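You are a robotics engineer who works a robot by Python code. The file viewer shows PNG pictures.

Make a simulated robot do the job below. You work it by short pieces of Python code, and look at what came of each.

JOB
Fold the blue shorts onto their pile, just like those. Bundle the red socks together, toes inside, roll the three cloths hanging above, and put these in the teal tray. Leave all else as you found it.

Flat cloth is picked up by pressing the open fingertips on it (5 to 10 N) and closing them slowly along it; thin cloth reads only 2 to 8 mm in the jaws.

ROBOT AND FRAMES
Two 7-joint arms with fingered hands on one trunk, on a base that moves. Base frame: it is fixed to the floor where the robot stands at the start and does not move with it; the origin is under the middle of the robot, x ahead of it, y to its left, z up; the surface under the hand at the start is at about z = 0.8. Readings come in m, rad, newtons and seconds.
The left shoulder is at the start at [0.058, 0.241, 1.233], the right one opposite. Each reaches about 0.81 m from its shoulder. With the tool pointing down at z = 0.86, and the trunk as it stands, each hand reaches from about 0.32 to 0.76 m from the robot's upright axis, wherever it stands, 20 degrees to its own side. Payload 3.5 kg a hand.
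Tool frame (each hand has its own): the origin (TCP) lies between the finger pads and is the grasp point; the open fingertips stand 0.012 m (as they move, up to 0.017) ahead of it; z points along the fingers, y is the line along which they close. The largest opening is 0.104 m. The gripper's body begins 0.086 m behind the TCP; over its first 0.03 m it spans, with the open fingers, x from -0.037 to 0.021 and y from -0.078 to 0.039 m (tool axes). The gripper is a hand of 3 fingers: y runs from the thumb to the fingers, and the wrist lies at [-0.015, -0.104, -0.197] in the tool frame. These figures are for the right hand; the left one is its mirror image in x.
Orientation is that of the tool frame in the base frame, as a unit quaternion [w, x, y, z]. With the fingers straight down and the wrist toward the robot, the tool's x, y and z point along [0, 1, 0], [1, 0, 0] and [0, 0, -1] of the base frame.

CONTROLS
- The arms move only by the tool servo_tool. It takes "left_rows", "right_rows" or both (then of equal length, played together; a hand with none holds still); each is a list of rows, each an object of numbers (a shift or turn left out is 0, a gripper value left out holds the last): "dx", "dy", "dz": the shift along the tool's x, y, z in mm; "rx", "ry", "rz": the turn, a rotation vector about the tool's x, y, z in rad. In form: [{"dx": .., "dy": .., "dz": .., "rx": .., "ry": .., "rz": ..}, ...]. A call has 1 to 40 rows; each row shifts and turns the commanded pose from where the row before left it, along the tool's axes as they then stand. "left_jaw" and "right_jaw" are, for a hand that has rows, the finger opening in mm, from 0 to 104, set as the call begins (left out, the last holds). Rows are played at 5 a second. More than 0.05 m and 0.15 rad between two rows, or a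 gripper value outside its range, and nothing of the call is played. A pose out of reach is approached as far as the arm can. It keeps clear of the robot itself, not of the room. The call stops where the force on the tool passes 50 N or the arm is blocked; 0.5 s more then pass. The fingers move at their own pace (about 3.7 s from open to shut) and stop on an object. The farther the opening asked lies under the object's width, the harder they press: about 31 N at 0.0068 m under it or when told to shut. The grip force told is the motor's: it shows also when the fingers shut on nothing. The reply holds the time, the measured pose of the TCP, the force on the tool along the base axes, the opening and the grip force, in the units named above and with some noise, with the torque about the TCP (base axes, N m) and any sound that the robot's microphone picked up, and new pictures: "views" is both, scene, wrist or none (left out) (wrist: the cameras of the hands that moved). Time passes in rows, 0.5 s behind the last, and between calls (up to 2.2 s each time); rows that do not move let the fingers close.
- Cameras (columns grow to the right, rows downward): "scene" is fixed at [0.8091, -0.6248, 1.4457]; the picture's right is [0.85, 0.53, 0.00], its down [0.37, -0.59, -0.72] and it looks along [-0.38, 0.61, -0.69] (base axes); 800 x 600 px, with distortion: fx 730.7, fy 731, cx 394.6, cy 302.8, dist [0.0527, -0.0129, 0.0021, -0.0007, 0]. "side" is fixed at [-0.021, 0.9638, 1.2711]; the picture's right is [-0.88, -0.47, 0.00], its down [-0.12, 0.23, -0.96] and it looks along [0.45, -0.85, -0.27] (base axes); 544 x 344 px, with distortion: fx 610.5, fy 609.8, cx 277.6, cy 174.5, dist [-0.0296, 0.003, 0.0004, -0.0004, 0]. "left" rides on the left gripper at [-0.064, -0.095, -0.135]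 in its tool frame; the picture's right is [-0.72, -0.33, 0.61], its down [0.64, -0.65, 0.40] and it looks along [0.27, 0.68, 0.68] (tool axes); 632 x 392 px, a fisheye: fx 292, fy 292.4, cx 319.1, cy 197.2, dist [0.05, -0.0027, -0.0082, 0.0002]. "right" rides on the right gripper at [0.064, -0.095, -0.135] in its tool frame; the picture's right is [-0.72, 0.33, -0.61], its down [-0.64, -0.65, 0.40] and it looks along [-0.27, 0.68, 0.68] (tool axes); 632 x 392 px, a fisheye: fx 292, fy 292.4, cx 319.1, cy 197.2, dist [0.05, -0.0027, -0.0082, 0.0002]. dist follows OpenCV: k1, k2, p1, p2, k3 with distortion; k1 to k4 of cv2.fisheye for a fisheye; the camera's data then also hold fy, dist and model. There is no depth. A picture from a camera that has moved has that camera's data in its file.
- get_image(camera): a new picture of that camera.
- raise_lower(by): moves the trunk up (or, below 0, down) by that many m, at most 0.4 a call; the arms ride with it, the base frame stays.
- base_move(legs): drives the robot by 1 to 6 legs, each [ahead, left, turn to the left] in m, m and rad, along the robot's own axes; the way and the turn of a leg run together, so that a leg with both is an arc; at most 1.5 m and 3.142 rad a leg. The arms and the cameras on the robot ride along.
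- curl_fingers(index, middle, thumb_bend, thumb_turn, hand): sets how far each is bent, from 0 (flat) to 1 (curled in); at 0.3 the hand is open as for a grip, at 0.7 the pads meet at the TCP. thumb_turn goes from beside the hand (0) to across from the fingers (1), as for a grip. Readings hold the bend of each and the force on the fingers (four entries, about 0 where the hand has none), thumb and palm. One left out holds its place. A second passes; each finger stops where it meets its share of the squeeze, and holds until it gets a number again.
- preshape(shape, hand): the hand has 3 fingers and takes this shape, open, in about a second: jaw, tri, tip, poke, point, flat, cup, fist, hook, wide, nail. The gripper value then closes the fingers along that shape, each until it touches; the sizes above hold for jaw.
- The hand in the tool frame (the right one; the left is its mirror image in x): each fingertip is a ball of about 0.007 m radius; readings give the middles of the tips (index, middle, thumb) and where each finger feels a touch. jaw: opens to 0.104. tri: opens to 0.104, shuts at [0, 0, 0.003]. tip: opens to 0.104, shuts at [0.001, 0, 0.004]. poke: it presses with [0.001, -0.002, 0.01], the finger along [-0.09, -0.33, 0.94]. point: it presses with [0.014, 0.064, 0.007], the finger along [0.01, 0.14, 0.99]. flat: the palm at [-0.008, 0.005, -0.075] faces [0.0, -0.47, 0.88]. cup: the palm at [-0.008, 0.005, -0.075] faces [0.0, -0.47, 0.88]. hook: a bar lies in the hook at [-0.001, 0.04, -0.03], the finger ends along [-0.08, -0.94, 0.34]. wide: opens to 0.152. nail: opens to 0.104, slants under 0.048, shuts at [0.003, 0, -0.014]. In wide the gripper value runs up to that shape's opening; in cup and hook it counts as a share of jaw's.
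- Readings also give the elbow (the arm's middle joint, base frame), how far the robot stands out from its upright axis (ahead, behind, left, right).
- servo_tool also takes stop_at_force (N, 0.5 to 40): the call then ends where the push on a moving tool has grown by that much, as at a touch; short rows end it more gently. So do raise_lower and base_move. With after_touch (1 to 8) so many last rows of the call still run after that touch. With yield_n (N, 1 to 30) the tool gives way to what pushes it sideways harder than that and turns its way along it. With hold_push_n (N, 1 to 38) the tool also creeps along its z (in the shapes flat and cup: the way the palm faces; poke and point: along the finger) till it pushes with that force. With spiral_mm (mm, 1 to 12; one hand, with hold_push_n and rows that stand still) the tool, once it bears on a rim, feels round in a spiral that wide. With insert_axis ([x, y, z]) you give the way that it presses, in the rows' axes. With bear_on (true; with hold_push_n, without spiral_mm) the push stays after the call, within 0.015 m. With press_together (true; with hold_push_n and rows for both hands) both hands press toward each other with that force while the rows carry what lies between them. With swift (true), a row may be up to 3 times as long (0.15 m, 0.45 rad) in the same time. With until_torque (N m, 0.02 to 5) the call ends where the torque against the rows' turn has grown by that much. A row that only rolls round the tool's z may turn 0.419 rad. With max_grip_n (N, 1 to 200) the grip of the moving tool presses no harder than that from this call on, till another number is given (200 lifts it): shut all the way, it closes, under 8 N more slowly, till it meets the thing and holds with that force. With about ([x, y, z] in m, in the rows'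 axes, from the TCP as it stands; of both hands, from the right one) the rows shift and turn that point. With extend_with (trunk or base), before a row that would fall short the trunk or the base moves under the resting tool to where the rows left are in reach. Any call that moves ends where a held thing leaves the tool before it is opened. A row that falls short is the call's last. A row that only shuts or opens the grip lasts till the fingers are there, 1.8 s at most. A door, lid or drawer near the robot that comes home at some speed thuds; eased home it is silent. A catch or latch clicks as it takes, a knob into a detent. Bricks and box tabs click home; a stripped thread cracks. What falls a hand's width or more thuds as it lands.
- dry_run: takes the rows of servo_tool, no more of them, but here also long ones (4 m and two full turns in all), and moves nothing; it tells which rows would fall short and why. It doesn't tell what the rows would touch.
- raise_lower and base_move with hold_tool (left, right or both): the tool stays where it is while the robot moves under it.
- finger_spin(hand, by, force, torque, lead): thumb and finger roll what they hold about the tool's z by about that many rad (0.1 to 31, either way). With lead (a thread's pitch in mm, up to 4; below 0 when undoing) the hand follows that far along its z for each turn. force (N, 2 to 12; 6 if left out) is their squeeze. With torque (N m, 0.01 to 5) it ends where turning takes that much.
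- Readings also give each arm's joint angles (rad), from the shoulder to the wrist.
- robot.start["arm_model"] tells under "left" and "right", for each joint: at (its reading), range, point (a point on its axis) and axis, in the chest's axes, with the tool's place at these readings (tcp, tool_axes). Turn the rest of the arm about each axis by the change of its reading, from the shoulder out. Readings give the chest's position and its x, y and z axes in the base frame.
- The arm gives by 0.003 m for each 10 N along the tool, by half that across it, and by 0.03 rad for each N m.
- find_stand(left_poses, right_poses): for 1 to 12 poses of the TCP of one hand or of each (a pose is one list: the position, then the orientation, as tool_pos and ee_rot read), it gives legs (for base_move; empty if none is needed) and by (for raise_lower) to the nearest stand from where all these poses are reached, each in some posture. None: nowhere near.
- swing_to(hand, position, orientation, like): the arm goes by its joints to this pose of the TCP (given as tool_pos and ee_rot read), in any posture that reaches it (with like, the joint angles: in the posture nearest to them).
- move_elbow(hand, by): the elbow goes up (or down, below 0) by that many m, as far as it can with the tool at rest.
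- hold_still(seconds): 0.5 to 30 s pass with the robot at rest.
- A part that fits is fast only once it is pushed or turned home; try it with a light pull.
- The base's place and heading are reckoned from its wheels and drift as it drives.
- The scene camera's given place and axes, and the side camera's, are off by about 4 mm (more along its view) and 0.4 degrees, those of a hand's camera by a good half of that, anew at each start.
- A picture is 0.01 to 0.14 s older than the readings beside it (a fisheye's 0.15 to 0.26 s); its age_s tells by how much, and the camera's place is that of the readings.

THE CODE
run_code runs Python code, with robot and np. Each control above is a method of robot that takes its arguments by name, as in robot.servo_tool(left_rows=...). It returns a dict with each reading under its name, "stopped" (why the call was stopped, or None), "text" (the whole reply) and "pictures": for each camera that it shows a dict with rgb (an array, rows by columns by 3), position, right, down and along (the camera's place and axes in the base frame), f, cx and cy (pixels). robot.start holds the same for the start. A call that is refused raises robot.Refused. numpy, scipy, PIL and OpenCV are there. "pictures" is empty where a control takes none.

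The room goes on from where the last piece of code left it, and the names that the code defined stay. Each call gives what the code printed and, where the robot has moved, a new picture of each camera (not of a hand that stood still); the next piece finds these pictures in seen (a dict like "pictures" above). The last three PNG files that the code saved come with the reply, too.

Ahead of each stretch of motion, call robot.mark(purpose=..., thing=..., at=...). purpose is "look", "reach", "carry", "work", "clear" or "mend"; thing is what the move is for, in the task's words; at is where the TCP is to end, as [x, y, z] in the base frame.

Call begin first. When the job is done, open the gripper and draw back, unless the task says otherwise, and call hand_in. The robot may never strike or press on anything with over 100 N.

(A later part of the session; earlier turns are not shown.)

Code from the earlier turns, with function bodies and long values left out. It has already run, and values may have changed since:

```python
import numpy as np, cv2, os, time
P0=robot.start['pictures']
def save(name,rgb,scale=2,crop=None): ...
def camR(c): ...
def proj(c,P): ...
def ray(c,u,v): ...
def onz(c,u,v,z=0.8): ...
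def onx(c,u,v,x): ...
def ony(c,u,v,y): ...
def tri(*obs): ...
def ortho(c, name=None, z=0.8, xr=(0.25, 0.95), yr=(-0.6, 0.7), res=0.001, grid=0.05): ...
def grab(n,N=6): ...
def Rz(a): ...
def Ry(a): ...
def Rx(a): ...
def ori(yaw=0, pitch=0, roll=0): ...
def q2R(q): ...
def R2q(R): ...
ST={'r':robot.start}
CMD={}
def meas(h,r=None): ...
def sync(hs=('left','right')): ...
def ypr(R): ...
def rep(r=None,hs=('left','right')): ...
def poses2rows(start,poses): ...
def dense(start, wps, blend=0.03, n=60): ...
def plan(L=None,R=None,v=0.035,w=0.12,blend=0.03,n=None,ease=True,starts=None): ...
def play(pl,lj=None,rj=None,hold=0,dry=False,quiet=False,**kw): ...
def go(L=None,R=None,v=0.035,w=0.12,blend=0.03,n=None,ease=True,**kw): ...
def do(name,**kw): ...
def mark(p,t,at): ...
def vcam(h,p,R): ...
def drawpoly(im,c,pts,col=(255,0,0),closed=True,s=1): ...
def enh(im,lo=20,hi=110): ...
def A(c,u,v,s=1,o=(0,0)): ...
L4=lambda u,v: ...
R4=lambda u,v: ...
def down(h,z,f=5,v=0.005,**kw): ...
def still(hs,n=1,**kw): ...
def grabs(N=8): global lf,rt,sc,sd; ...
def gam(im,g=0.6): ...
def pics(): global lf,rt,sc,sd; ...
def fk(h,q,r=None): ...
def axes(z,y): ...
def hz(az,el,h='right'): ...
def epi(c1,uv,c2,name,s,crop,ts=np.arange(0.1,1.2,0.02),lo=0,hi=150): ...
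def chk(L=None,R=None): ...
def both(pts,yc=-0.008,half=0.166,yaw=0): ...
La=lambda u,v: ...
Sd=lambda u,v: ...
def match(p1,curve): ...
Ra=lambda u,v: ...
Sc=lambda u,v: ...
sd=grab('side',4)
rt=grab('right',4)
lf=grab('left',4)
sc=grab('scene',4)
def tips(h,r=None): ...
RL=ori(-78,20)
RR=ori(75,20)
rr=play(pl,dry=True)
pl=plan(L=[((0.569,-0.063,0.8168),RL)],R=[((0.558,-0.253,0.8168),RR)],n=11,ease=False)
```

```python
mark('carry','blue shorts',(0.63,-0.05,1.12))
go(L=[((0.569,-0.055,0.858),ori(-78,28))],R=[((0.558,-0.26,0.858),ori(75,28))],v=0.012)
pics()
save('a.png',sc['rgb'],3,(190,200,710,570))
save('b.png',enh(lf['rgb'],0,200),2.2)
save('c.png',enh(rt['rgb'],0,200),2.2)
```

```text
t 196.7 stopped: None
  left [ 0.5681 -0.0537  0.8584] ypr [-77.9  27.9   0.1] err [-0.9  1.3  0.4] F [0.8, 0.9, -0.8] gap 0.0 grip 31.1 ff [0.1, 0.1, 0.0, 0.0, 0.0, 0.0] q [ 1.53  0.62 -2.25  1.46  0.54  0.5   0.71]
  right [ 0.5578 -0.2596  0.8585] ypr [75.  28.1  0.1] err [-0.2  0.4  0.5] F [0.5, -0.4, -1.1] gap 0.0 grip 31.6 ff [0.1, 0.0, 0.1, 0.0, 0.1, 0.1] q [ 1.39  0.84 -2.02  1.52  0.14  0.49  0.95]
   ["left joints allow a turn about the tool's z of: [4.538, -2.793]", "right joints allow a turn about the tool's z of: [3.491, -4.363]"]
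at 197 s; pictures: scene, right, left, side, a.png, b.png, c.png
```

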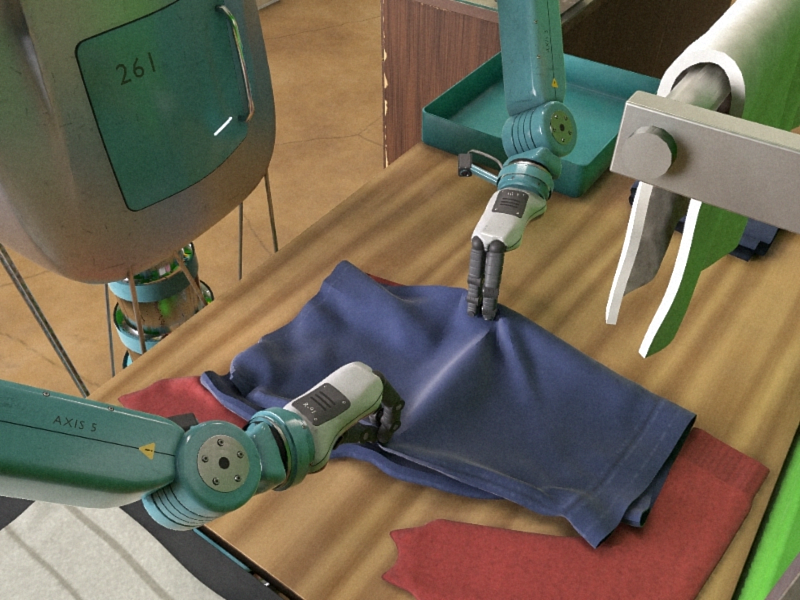

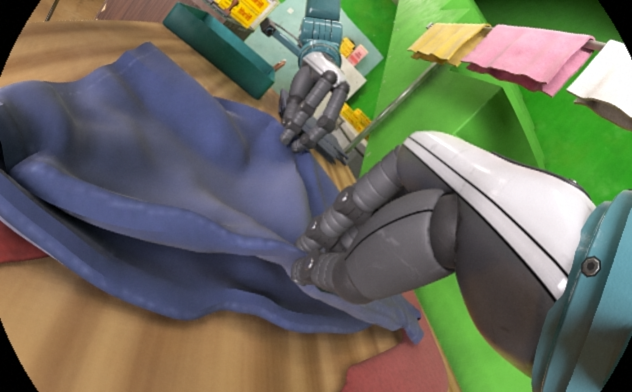

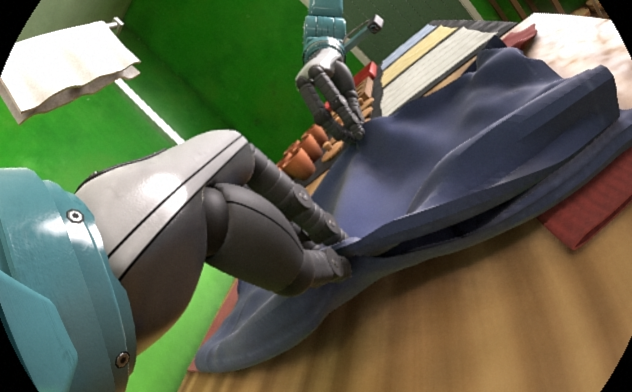

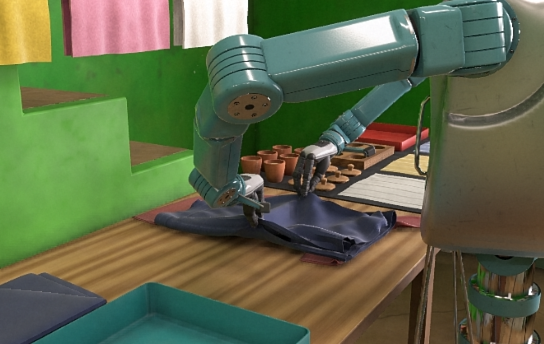

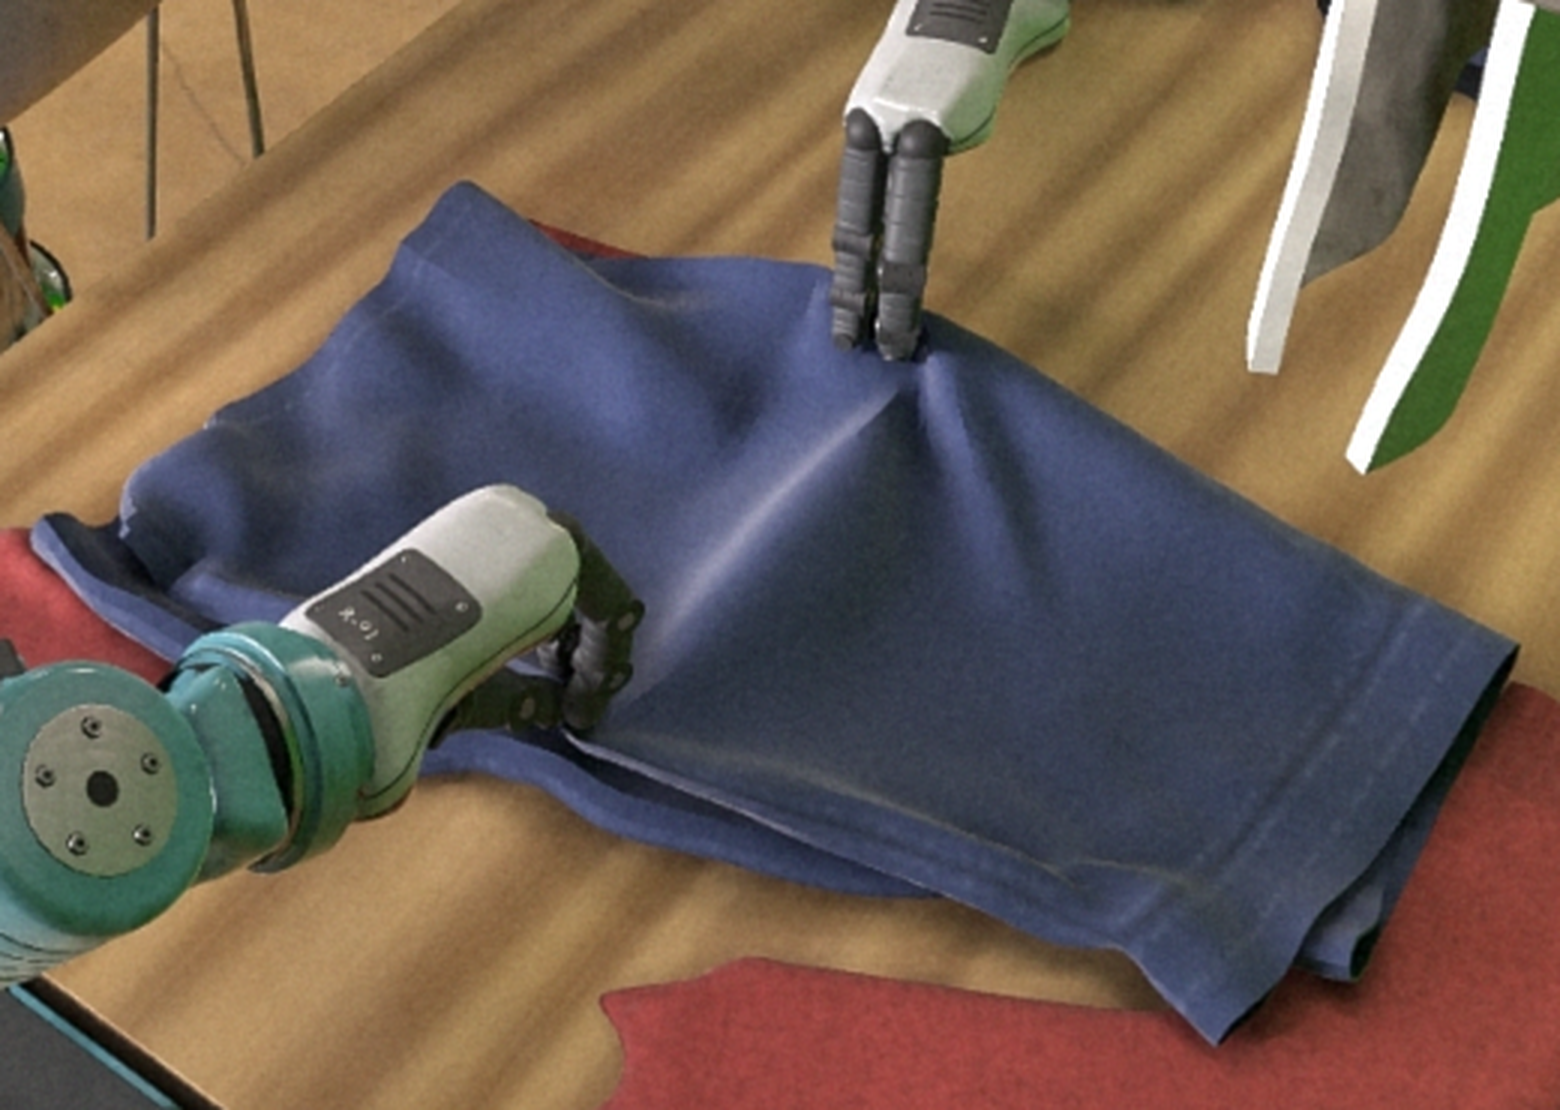

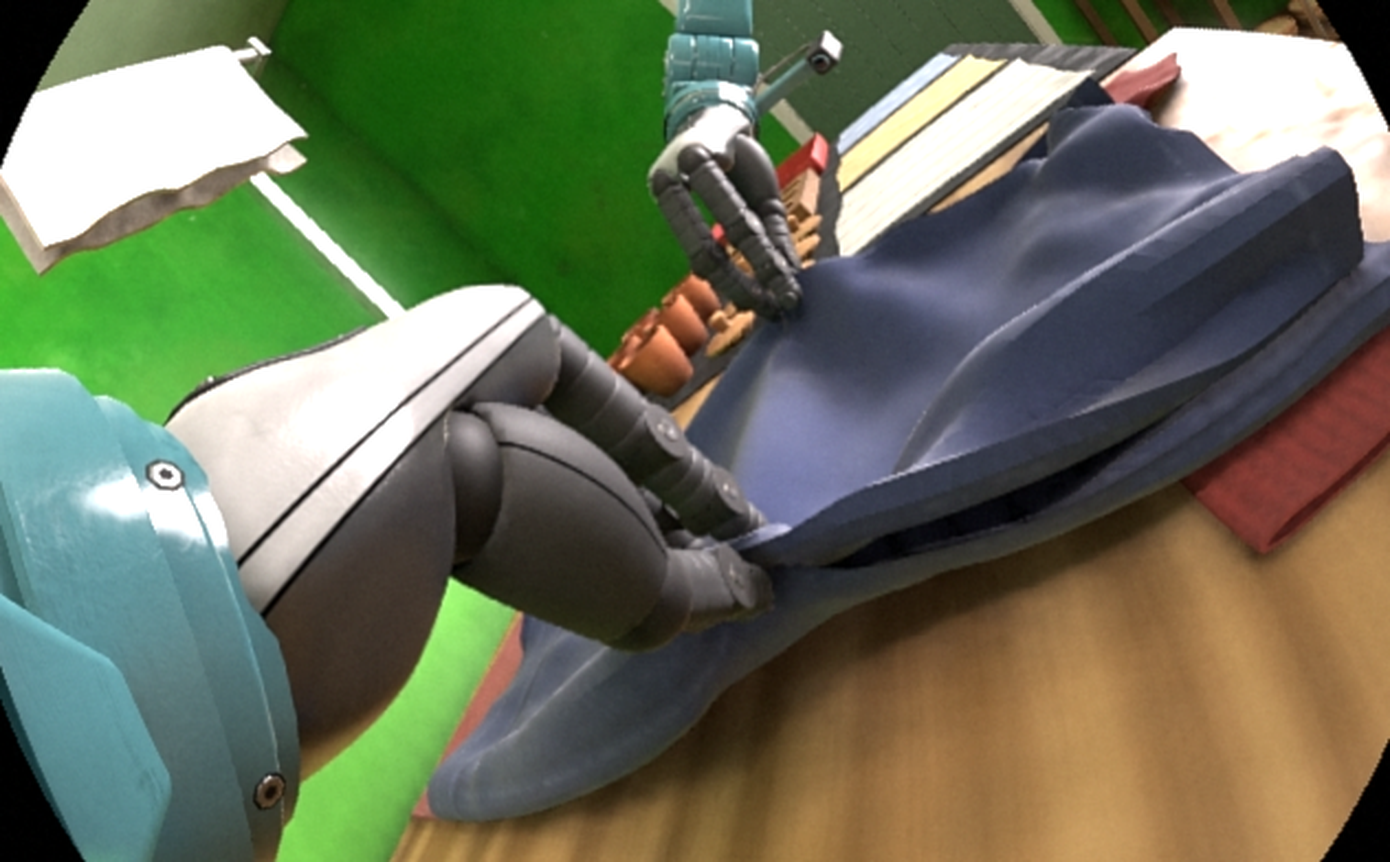

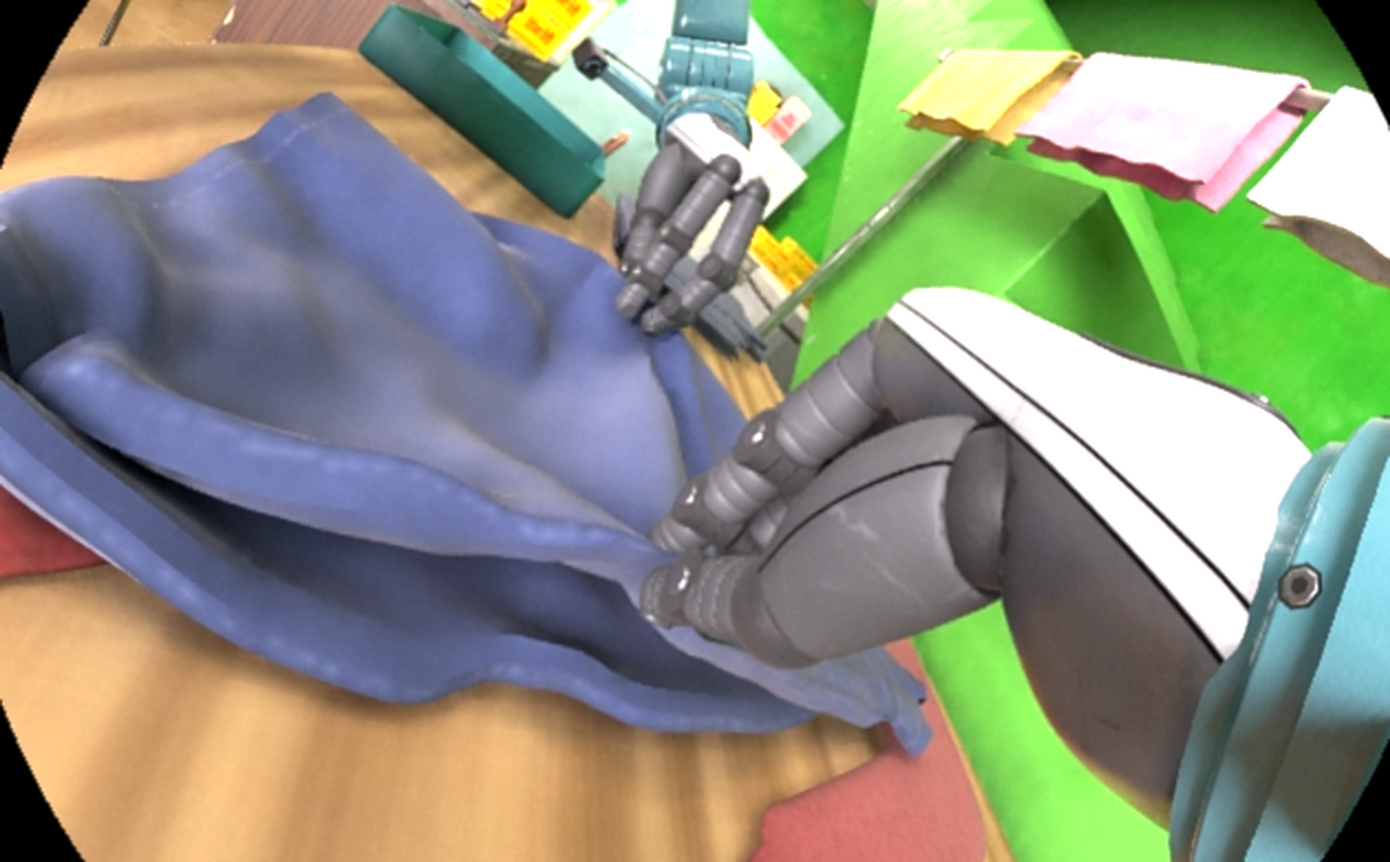

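```python
rt=grab('right',4);sc=grab('scene',4)
save('a.png',enh(rt['rgb'],0,200),5,(100,230,420,370))
save('b.png',enh(sc['rgb'],0,170),7,(300,420,520,520))
```

```text
at 197 s; pictures: a.png, b.png
```

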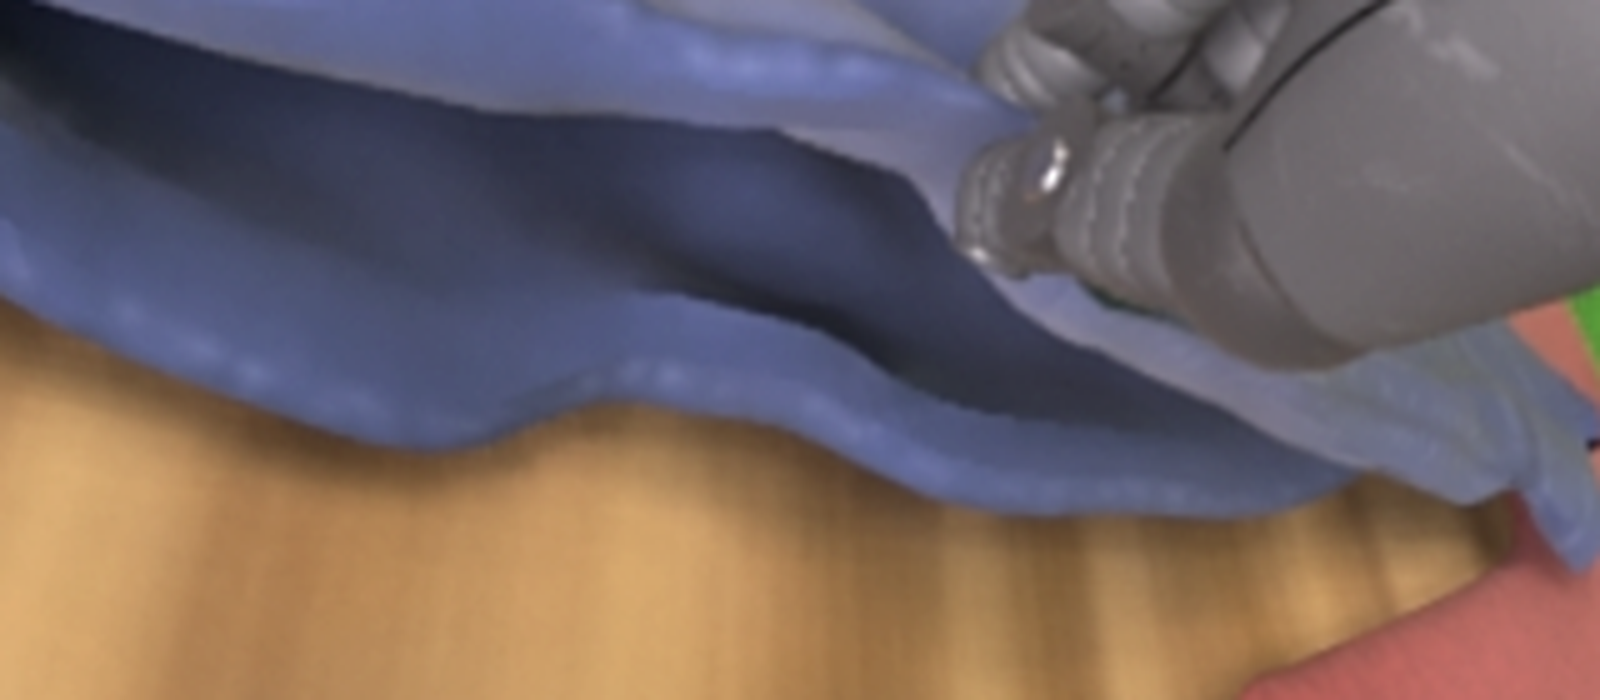

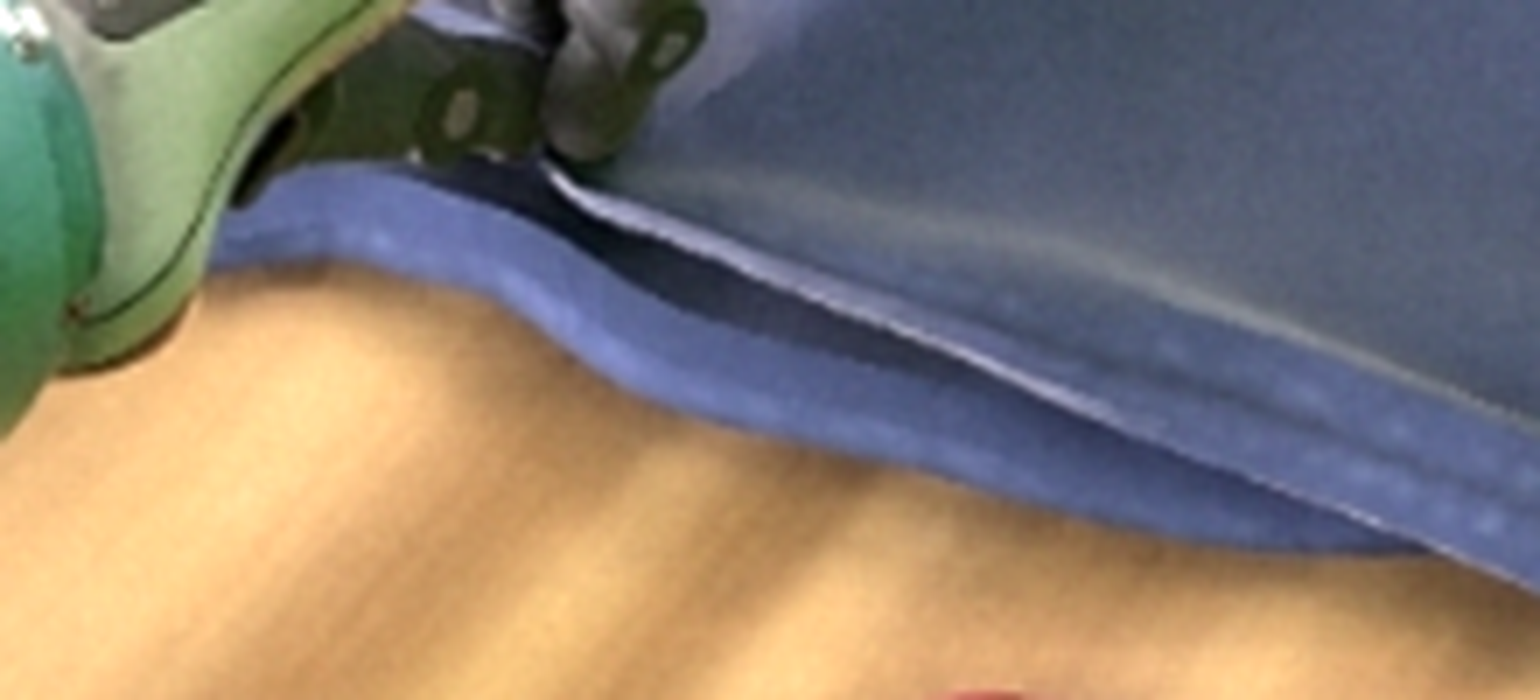

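```python
for uv in ((430,450),(620,402),(790,432),(1000,515),(1250,515)):
    o=A(rt,*uv,5,(100,230));print(uv,onz(*o,0.802).round(3),onz(*o,0.81).round(3))
for uv in ((330,255),(490,295),(650,405),(1250,552)):
    o=A(sc,*uv,7,(300,420));print(uv,onz(*o,0.802).round(3),onz(*o,0.81).round(3))
print(tri(A(rt,620,402,5,(100,230)),A(sc,330,255,7,(300,420))))
print(tri(A(rt,790,432,5,(100,230)),A(sc,490,295,7,(300,420))))
print(tri(A(rt,660,375,5,(100,230)),A(sc,378,240,7,(300,420))))
print(tri(A(rt,670,292,5,(100,230)),A(sc,365,163,7,(300,420))))
```

```text
(430, 450) [ 0.511 -0.293  0.802] [ 0.508 -0.299  0.81 ]
(620, 402) [ 0.534 -0.277  0.802] [ 0.53  -0.283  0.81 ]
(790, 432) [ 0.561 -0.271  0.802] [ 0.554 -0.278  0.81 ]
(1000, 515) [ 0.598 -0.272  0.802] [ 0.59  -0.279  0.81 ]
(1250, 515) [ 0.663 -0.253  0.802] [ 0.651 -0.261  0.81 ]
(330, 255) [ 0.533 -0.278  0.802] [ 0.536 -0.283  0.81 ]
(490, 295) [ 0.557 -0.272  0.802] [ 0.56  -0.276  0.81 ]
(650, 405) [ 0.587 -0.275  0.802] [ 0.59  -0.279  0.81 ]
(1250, 552) [ 0.672 -0.25   0.802] [ 0.673 -0.254  0.81 ]
(array([ 0.5335, -0.2785,  0.8035]), [0.0006, 0.0006])
(array([ 0.5583, -0.2731,  0.8049]), [0.0, 0.0])
(array([ 0.5384, -0.273 ,  0.8046]), [0.0007, 0.0007])
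(array([ 0.5333, -0.2685,  0.8144]), [0.0005, 0.0005])
at 197 s; pictures: none, as the robot has not moved
```

```python
mark('mend','blue shorts',(0.56,-0.24,0.818))
go(R=[((0.56,-0.258,0.828),ori(80,18))],v=0.012,quiet=True)
go(R=[((0.558,-0.264,0.83),ori(85,6))],n=7,rj=52,hold=1,quiet=True)
down('right',0.808,f=7,v=0.004)
print(tips('right').round(4),ST['r']['right_finger forces'])
pics()
save('a.png',sc['rgb'],3,(190,200,710,570))
save('c.png',enh(rt['rgb'],0,200),2.2)
```

```text
t 202.0 stopped: stopped in row 6 (right hand): the force on the tool changed by as much as was asked; the commanded pose now lies on the row's line, as far along as the tool got
  right [ 0.5586 -0.2633  0.8152] ypr [85.1  5.9 -0.1] err [0.6 0.7 7.2] F [0.1, -0.4, 1.2] gap 0.0525 grip 0.0 ff [0.0, 0.1, 0.1, 0.0, 1.2, 0.1] q [ 1.62  0.57 -2.35  1.43 -0.19  0.44  1.37]
   ["right joints allow a turn about the tool's z of: [3.665, -4.887]", "stopped in row 6 (right hand): the force on the tool changed by as much as was asked; the commanded pose now lies on the row's line, as far along as the tool got"]
[[ 0.556  -0.2292  0.8146]
 [ 0.5728 -0.2313  0.8166]
 [ 0.5558 -0.2963  0.809 ]] [0.0, 0.1, 0.1, 0.0, 1.2, 0.1]
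at 202 s; pictures: scene, right, side, a.png, c.png
```

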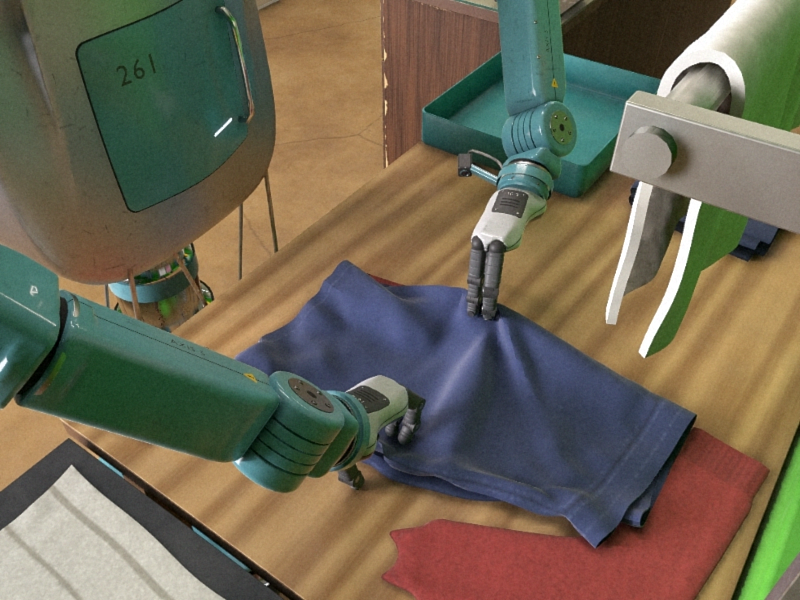

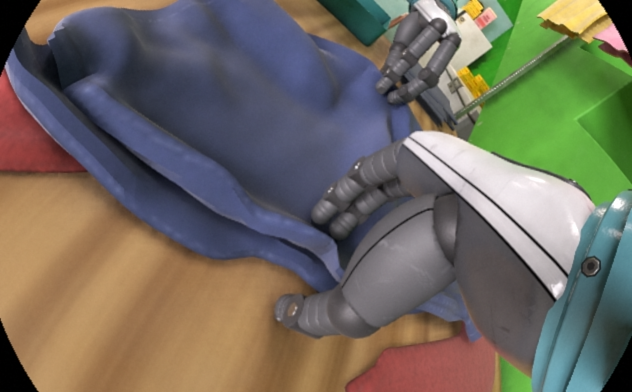

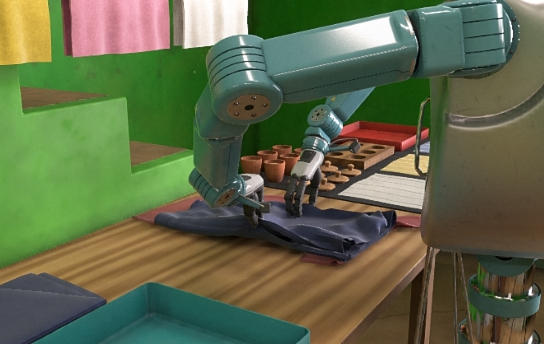

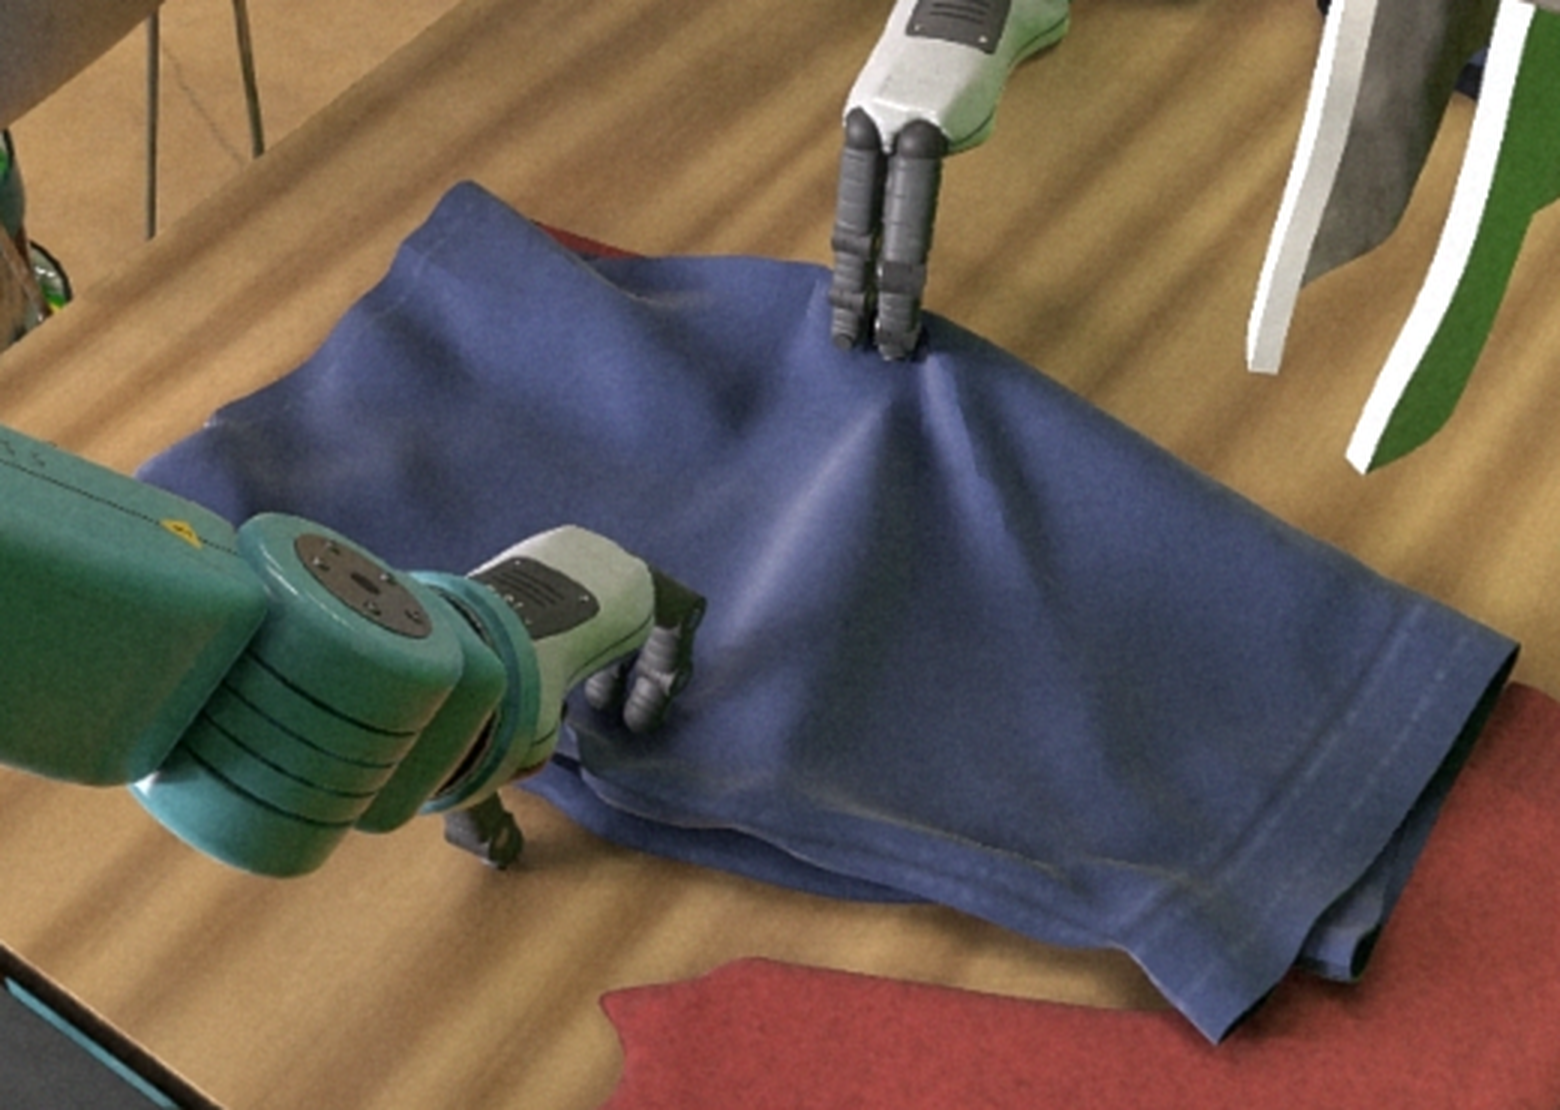

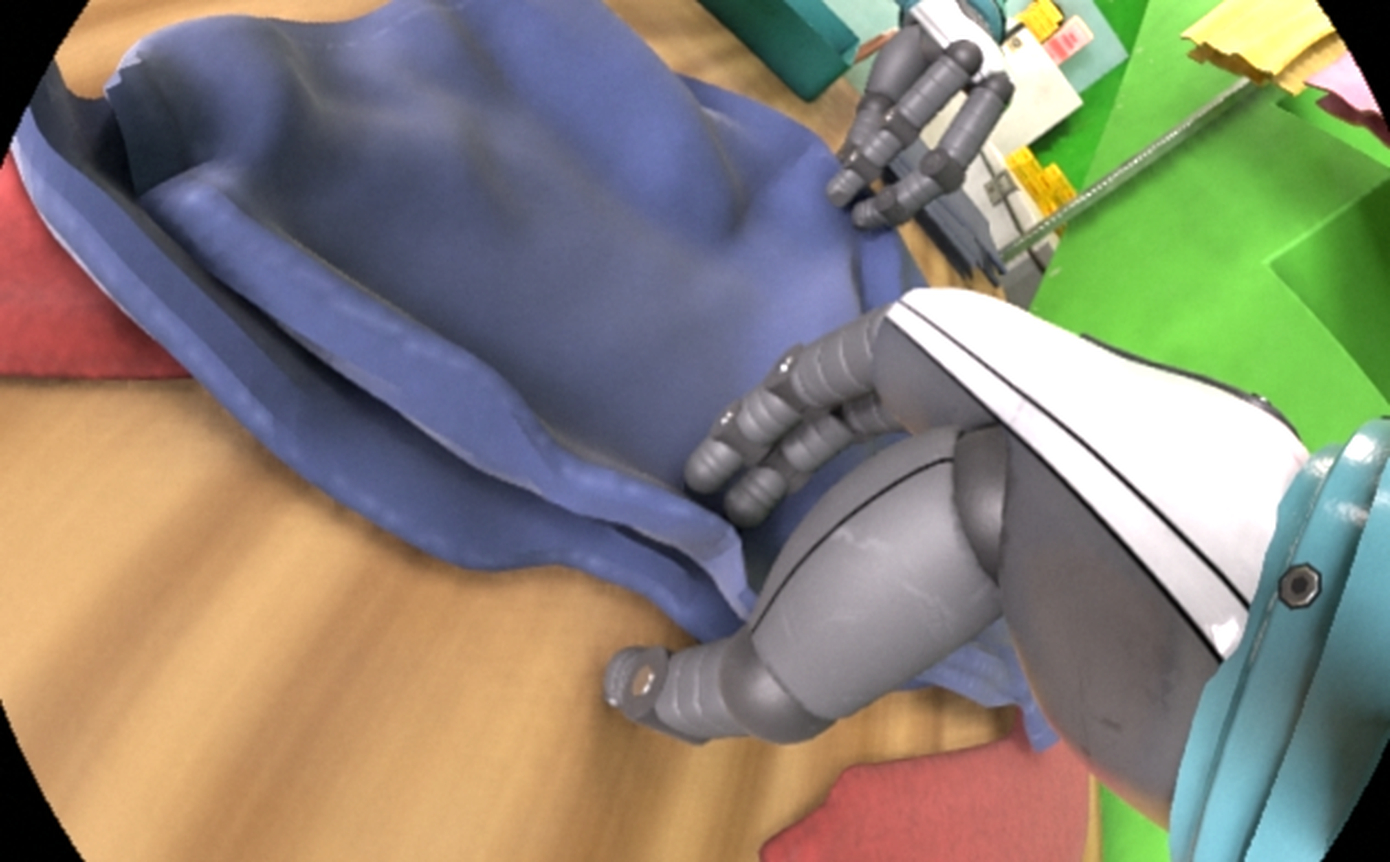

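```python
p,R=CMD['right']
go(R=[((p[0],p[1],0.813),ori(85,2))],n=2,ease=False,hold=4,hold_push_n=9)
print(tips('right').round(4),ST['r']['right_finger forces'])
```

```text
t 203.3 stopped: None
  right [ 0.559  -0.2618  0.8135] ypr [85.   2.4 -0.1] err [0.4 1.5 0.5] F [0.2, -1.3, 9.0] gap 0.0518 grip 0.1 ff [0.0, 0.0, 0.1, 0.0, 2.0, 0.0] q [ 1.67  0.51 -2.42  1.44 -0.2   0.4   1.44]
   ["right joints allow a turn about the tool's z of: [3.491, -6.109]"]
[[ 0.5557 -0.2289  0.8109]
 [ 0.5731 -0.2309  0.8106]
 [ 0.5561 -0.2951  0.8093]] [0.0, 0.0, 0.1, 0.0, 2.0, 0.0]
at 203 s; pictures: scene, right, side
```

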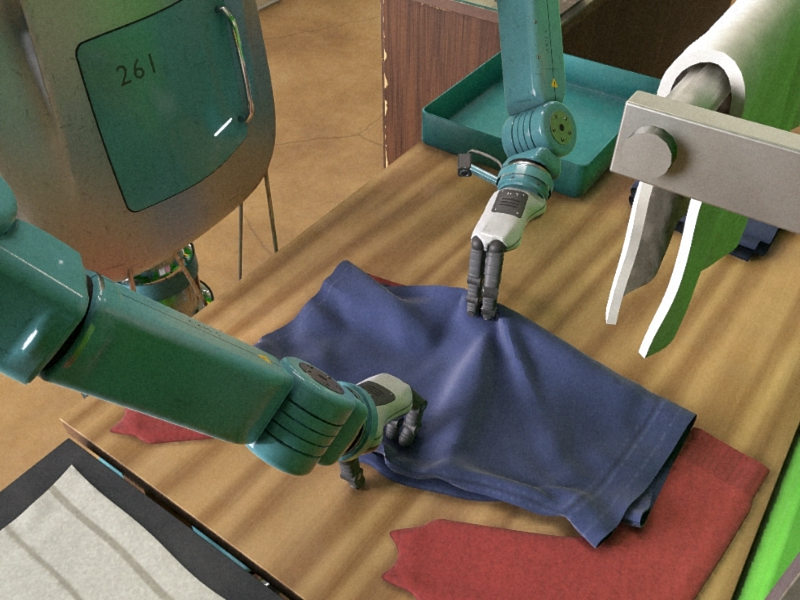

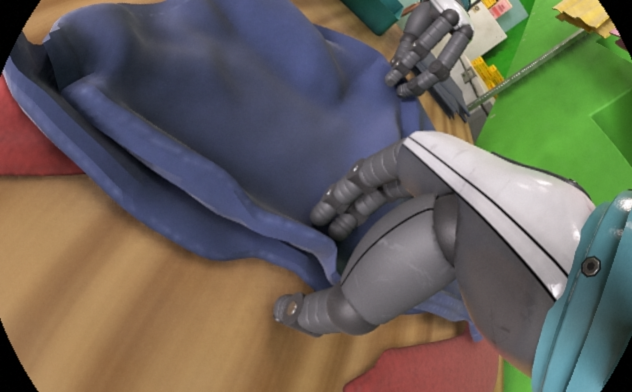

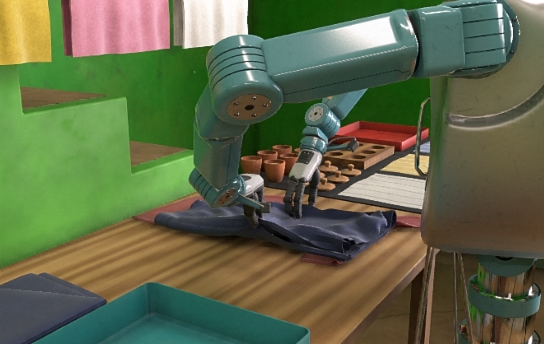

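```python
p,R=CMD['right']
go(R=[((p[0]+0.002,p[1]+0.022,p[2]-0.0005),ori(85,5))],n=9,ease=False,hold=4,rj=0,hold_push_n=8)
print(ST['r']['right_fingertips'],ST['r']['right_finger forces'])
p,R=CMD['right']
go(R=[((0.56,p[1]-0.005,0.858),ori(80,25))],v=0.012)
pics()
save('a.png',sc['rgb'],3,(190,200,710,570))
save('c.png',enh(rt['rgb'],0,200),2.2)
```

```text
t 206.4 stopped: None
  right [ 0.561  -0.2404  0.8142] ypr [85.   5.   0.1] err [ 0.  -0.6  1.2] F [0.1, 0.0, 8.8] gap 0.0 grip 30.9 ff [0.0, 0.0, 0.0, 0.0, 0.1, 0.0] q [ 1.63  0.5  -2.36  1.41 -0.18  0.4   1.42]
   ["right joints allow a turn about the tool's z of: [3.665, -4.887]"]
[[0.0058, 0.0035, 0.0038], [-0.0105, 0.0037, 0.0027], [0.0015, -0.0125, 0.0032]] [0.0, 0.0, 0.0, 0.0, 0.1, 0.0]
t 208.0 stopped: None
  right [ 0.5591 -0.2462  0.853 ] ypr [79.8 24.7  0. ] err [-0.9 -0.8 -5. ] F [0.9, -0.1, -1.3] gap 0.0 grip 31.3 ff [0.0, 0.1, 0.1, 0.0, 0.0, 0.1] q [ 1.4   0.78 -2.    1.48 -0.07  0.52  1.14]
   ["right joints allow a turn about the tool's z of: [3.665, -4.538]"]
at 208 s; pictures: scene, right, side, a.png, c.png
```

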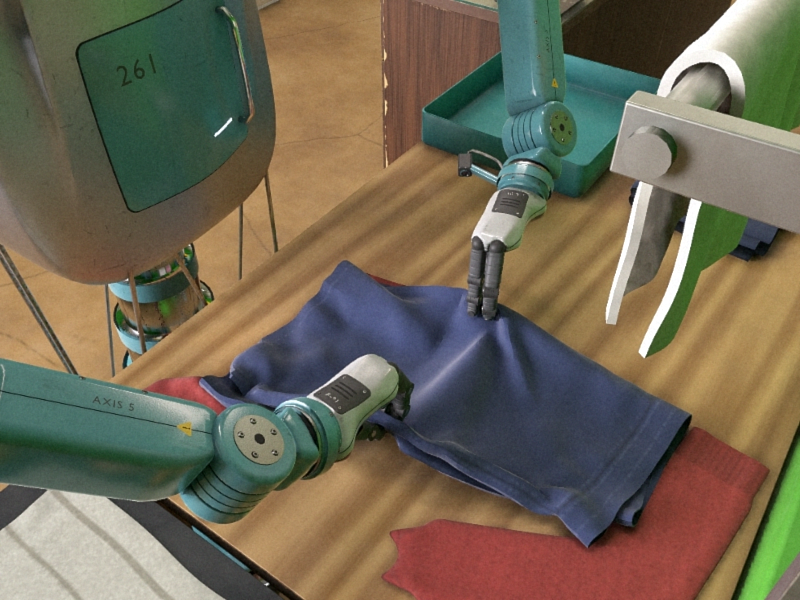

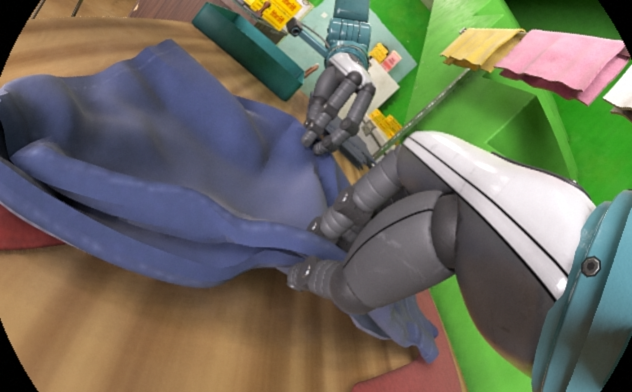

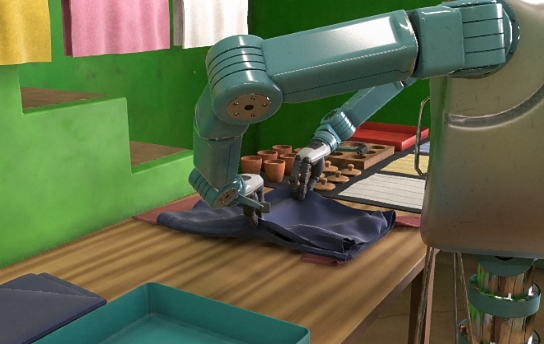

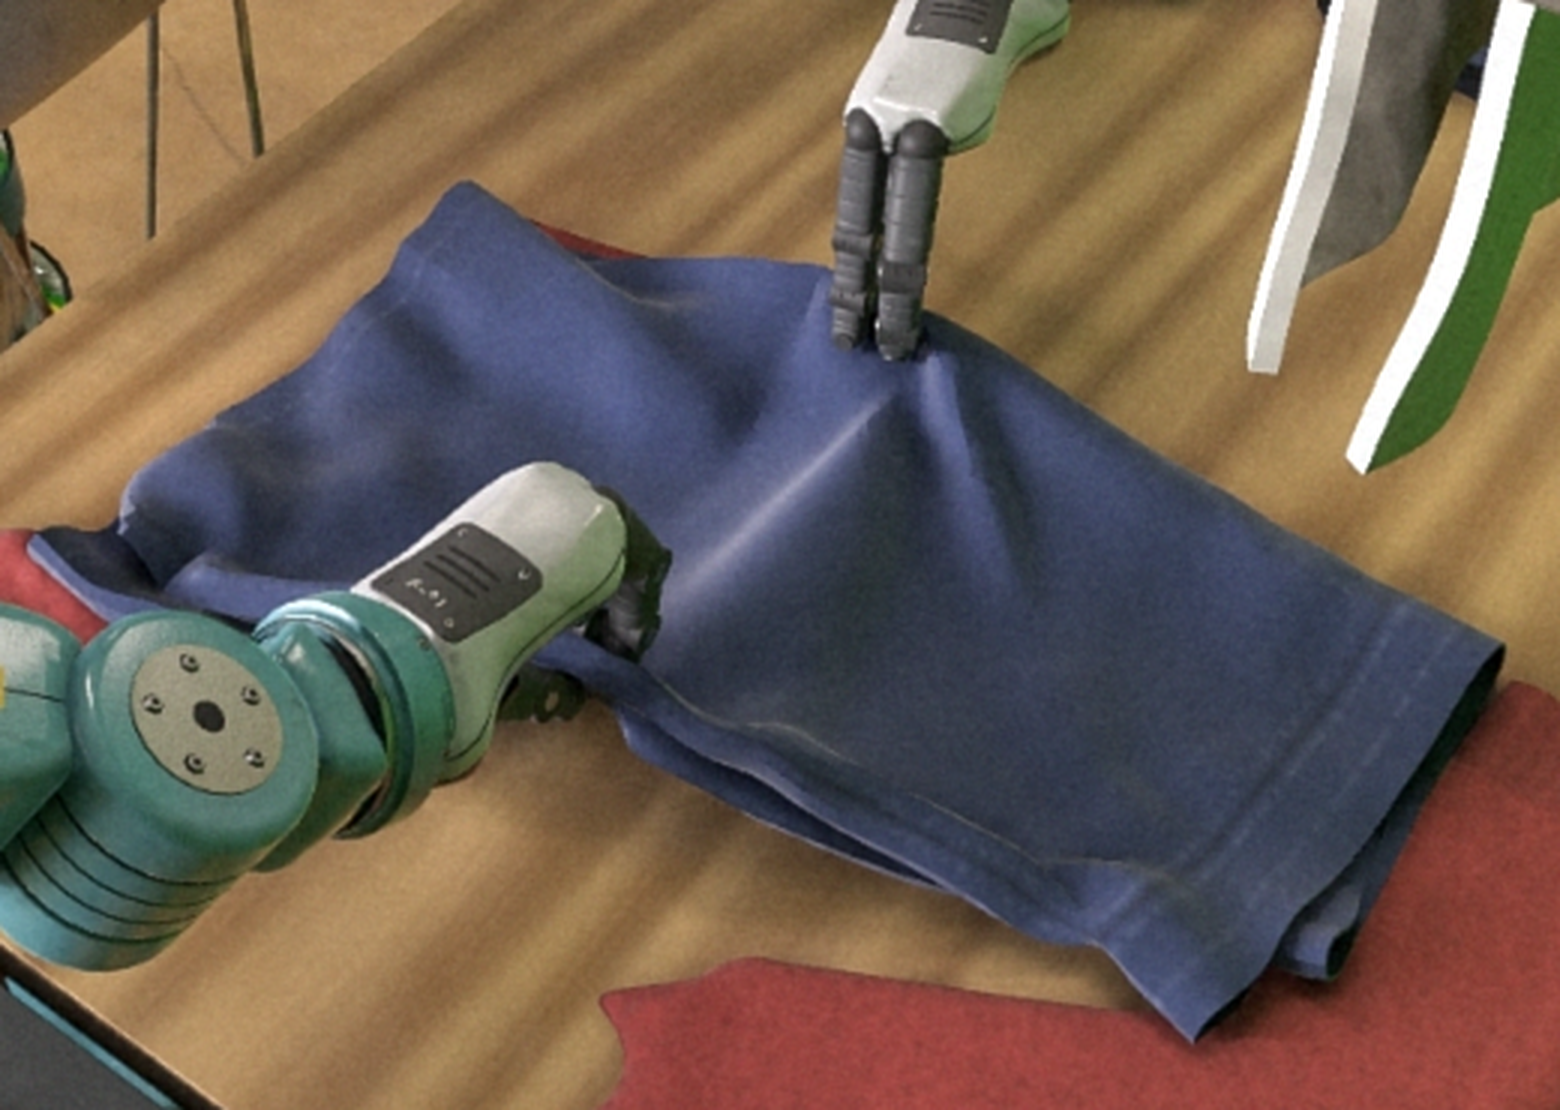

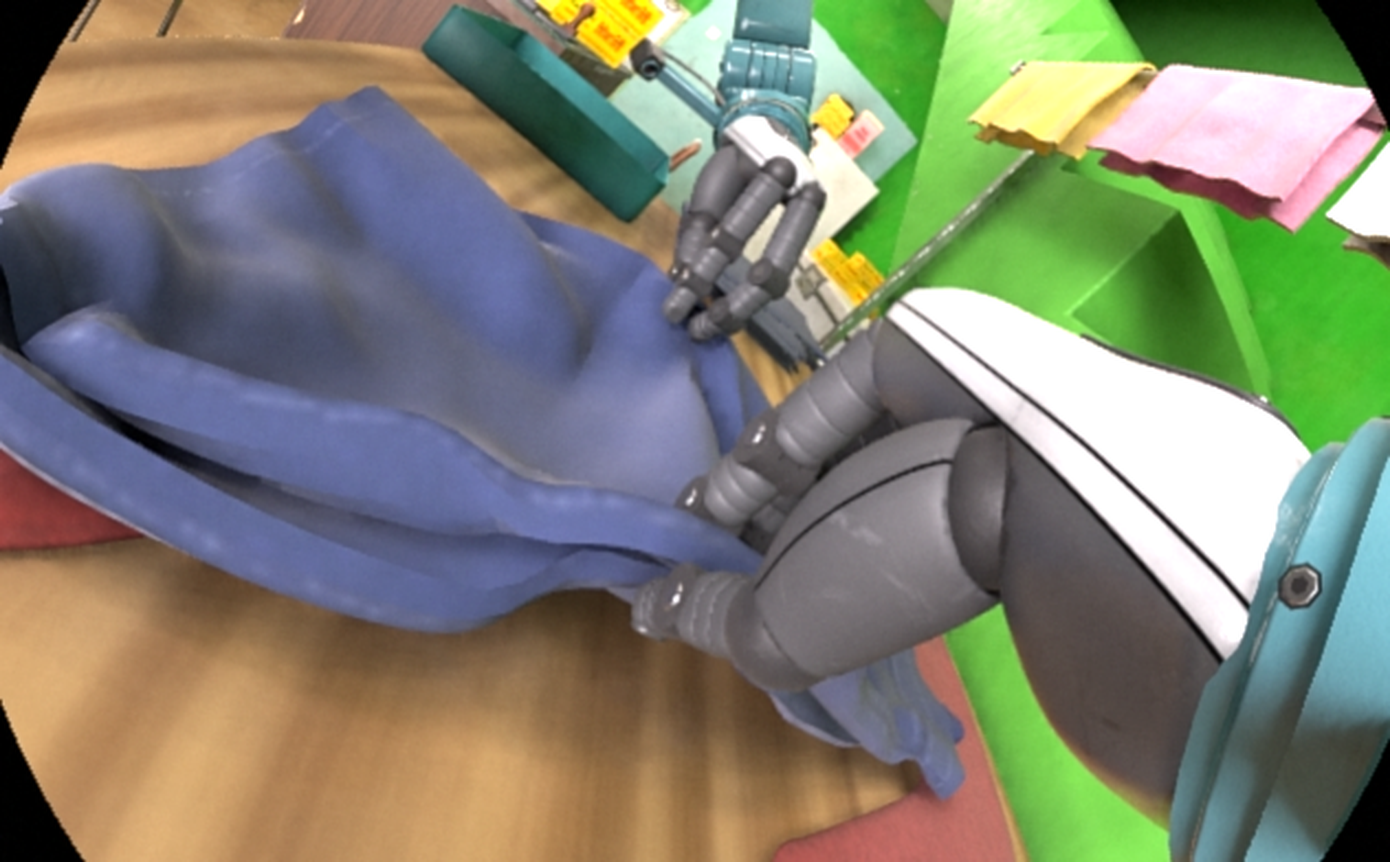

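```python
sync()
for uv in ((240,279),(277,252),(86,395),(113,375),(388,165),(260,8)):
    print(uv,onz(sc,*uv,0).round(3))
# cabinet corners
for uv in ((384,5),(557,27),(557,40),(385,160)):
    print('cab',uv,[ony(sc,*uv,y).round(2) for y in (0.8,0.9,1.0,1.1)])
save('a.png',sc['rgb'],3,(150,0,650,330))
save('b.png',rt['rgb'],5,(120,0,440,130))
save('c.png',P0['scene']['rgb'],2)
```

```text
(240, 279) [-0.431  0.495  0.   ]
(277, 252) [-0.417  0.65   0.   ]
(86, 395) [-0.468 -0.041  0.   ]
(113, 375) [-0.462  0.04   0.   ]
(388, 165) [-0.385  1.236  0.   ]
(260, 8) [-1.643  2.056  0.   ]
cab (384, 5) [array([-0.11,  0.8 ,  0.77]), array([-0.18,  0.9 ,  0.72]), array([-0.24,  1.  ,  0.67]), array([-0.31,  1.1 ,  0.62])]
cab (557, 27) [array([0.31, 0.8 , 0.81]), array([0.27, 0.9 , 0.77]), array([0.24, 1.  , 0.72]), array([0.2 , 1.1 , 0.68])]
cab (557, 40) [array([0.31, 0.8 , 0.79]), array([0.28, 0.9 , 0.74]), array([0.24, 1.  , 0.69]), array([0.21, 1.1 , 0.65])]
cab (385, 160) [array([-0.11,  0.8 ,  0.35]), array([-0.18,  0.9 ,  0.27]), array([-0.24,  1.  ,  0.2 ]), array([-0.31,  1.1 ,  0.12])]
at 208 s; pictures: a.png, b.png, c.png
```

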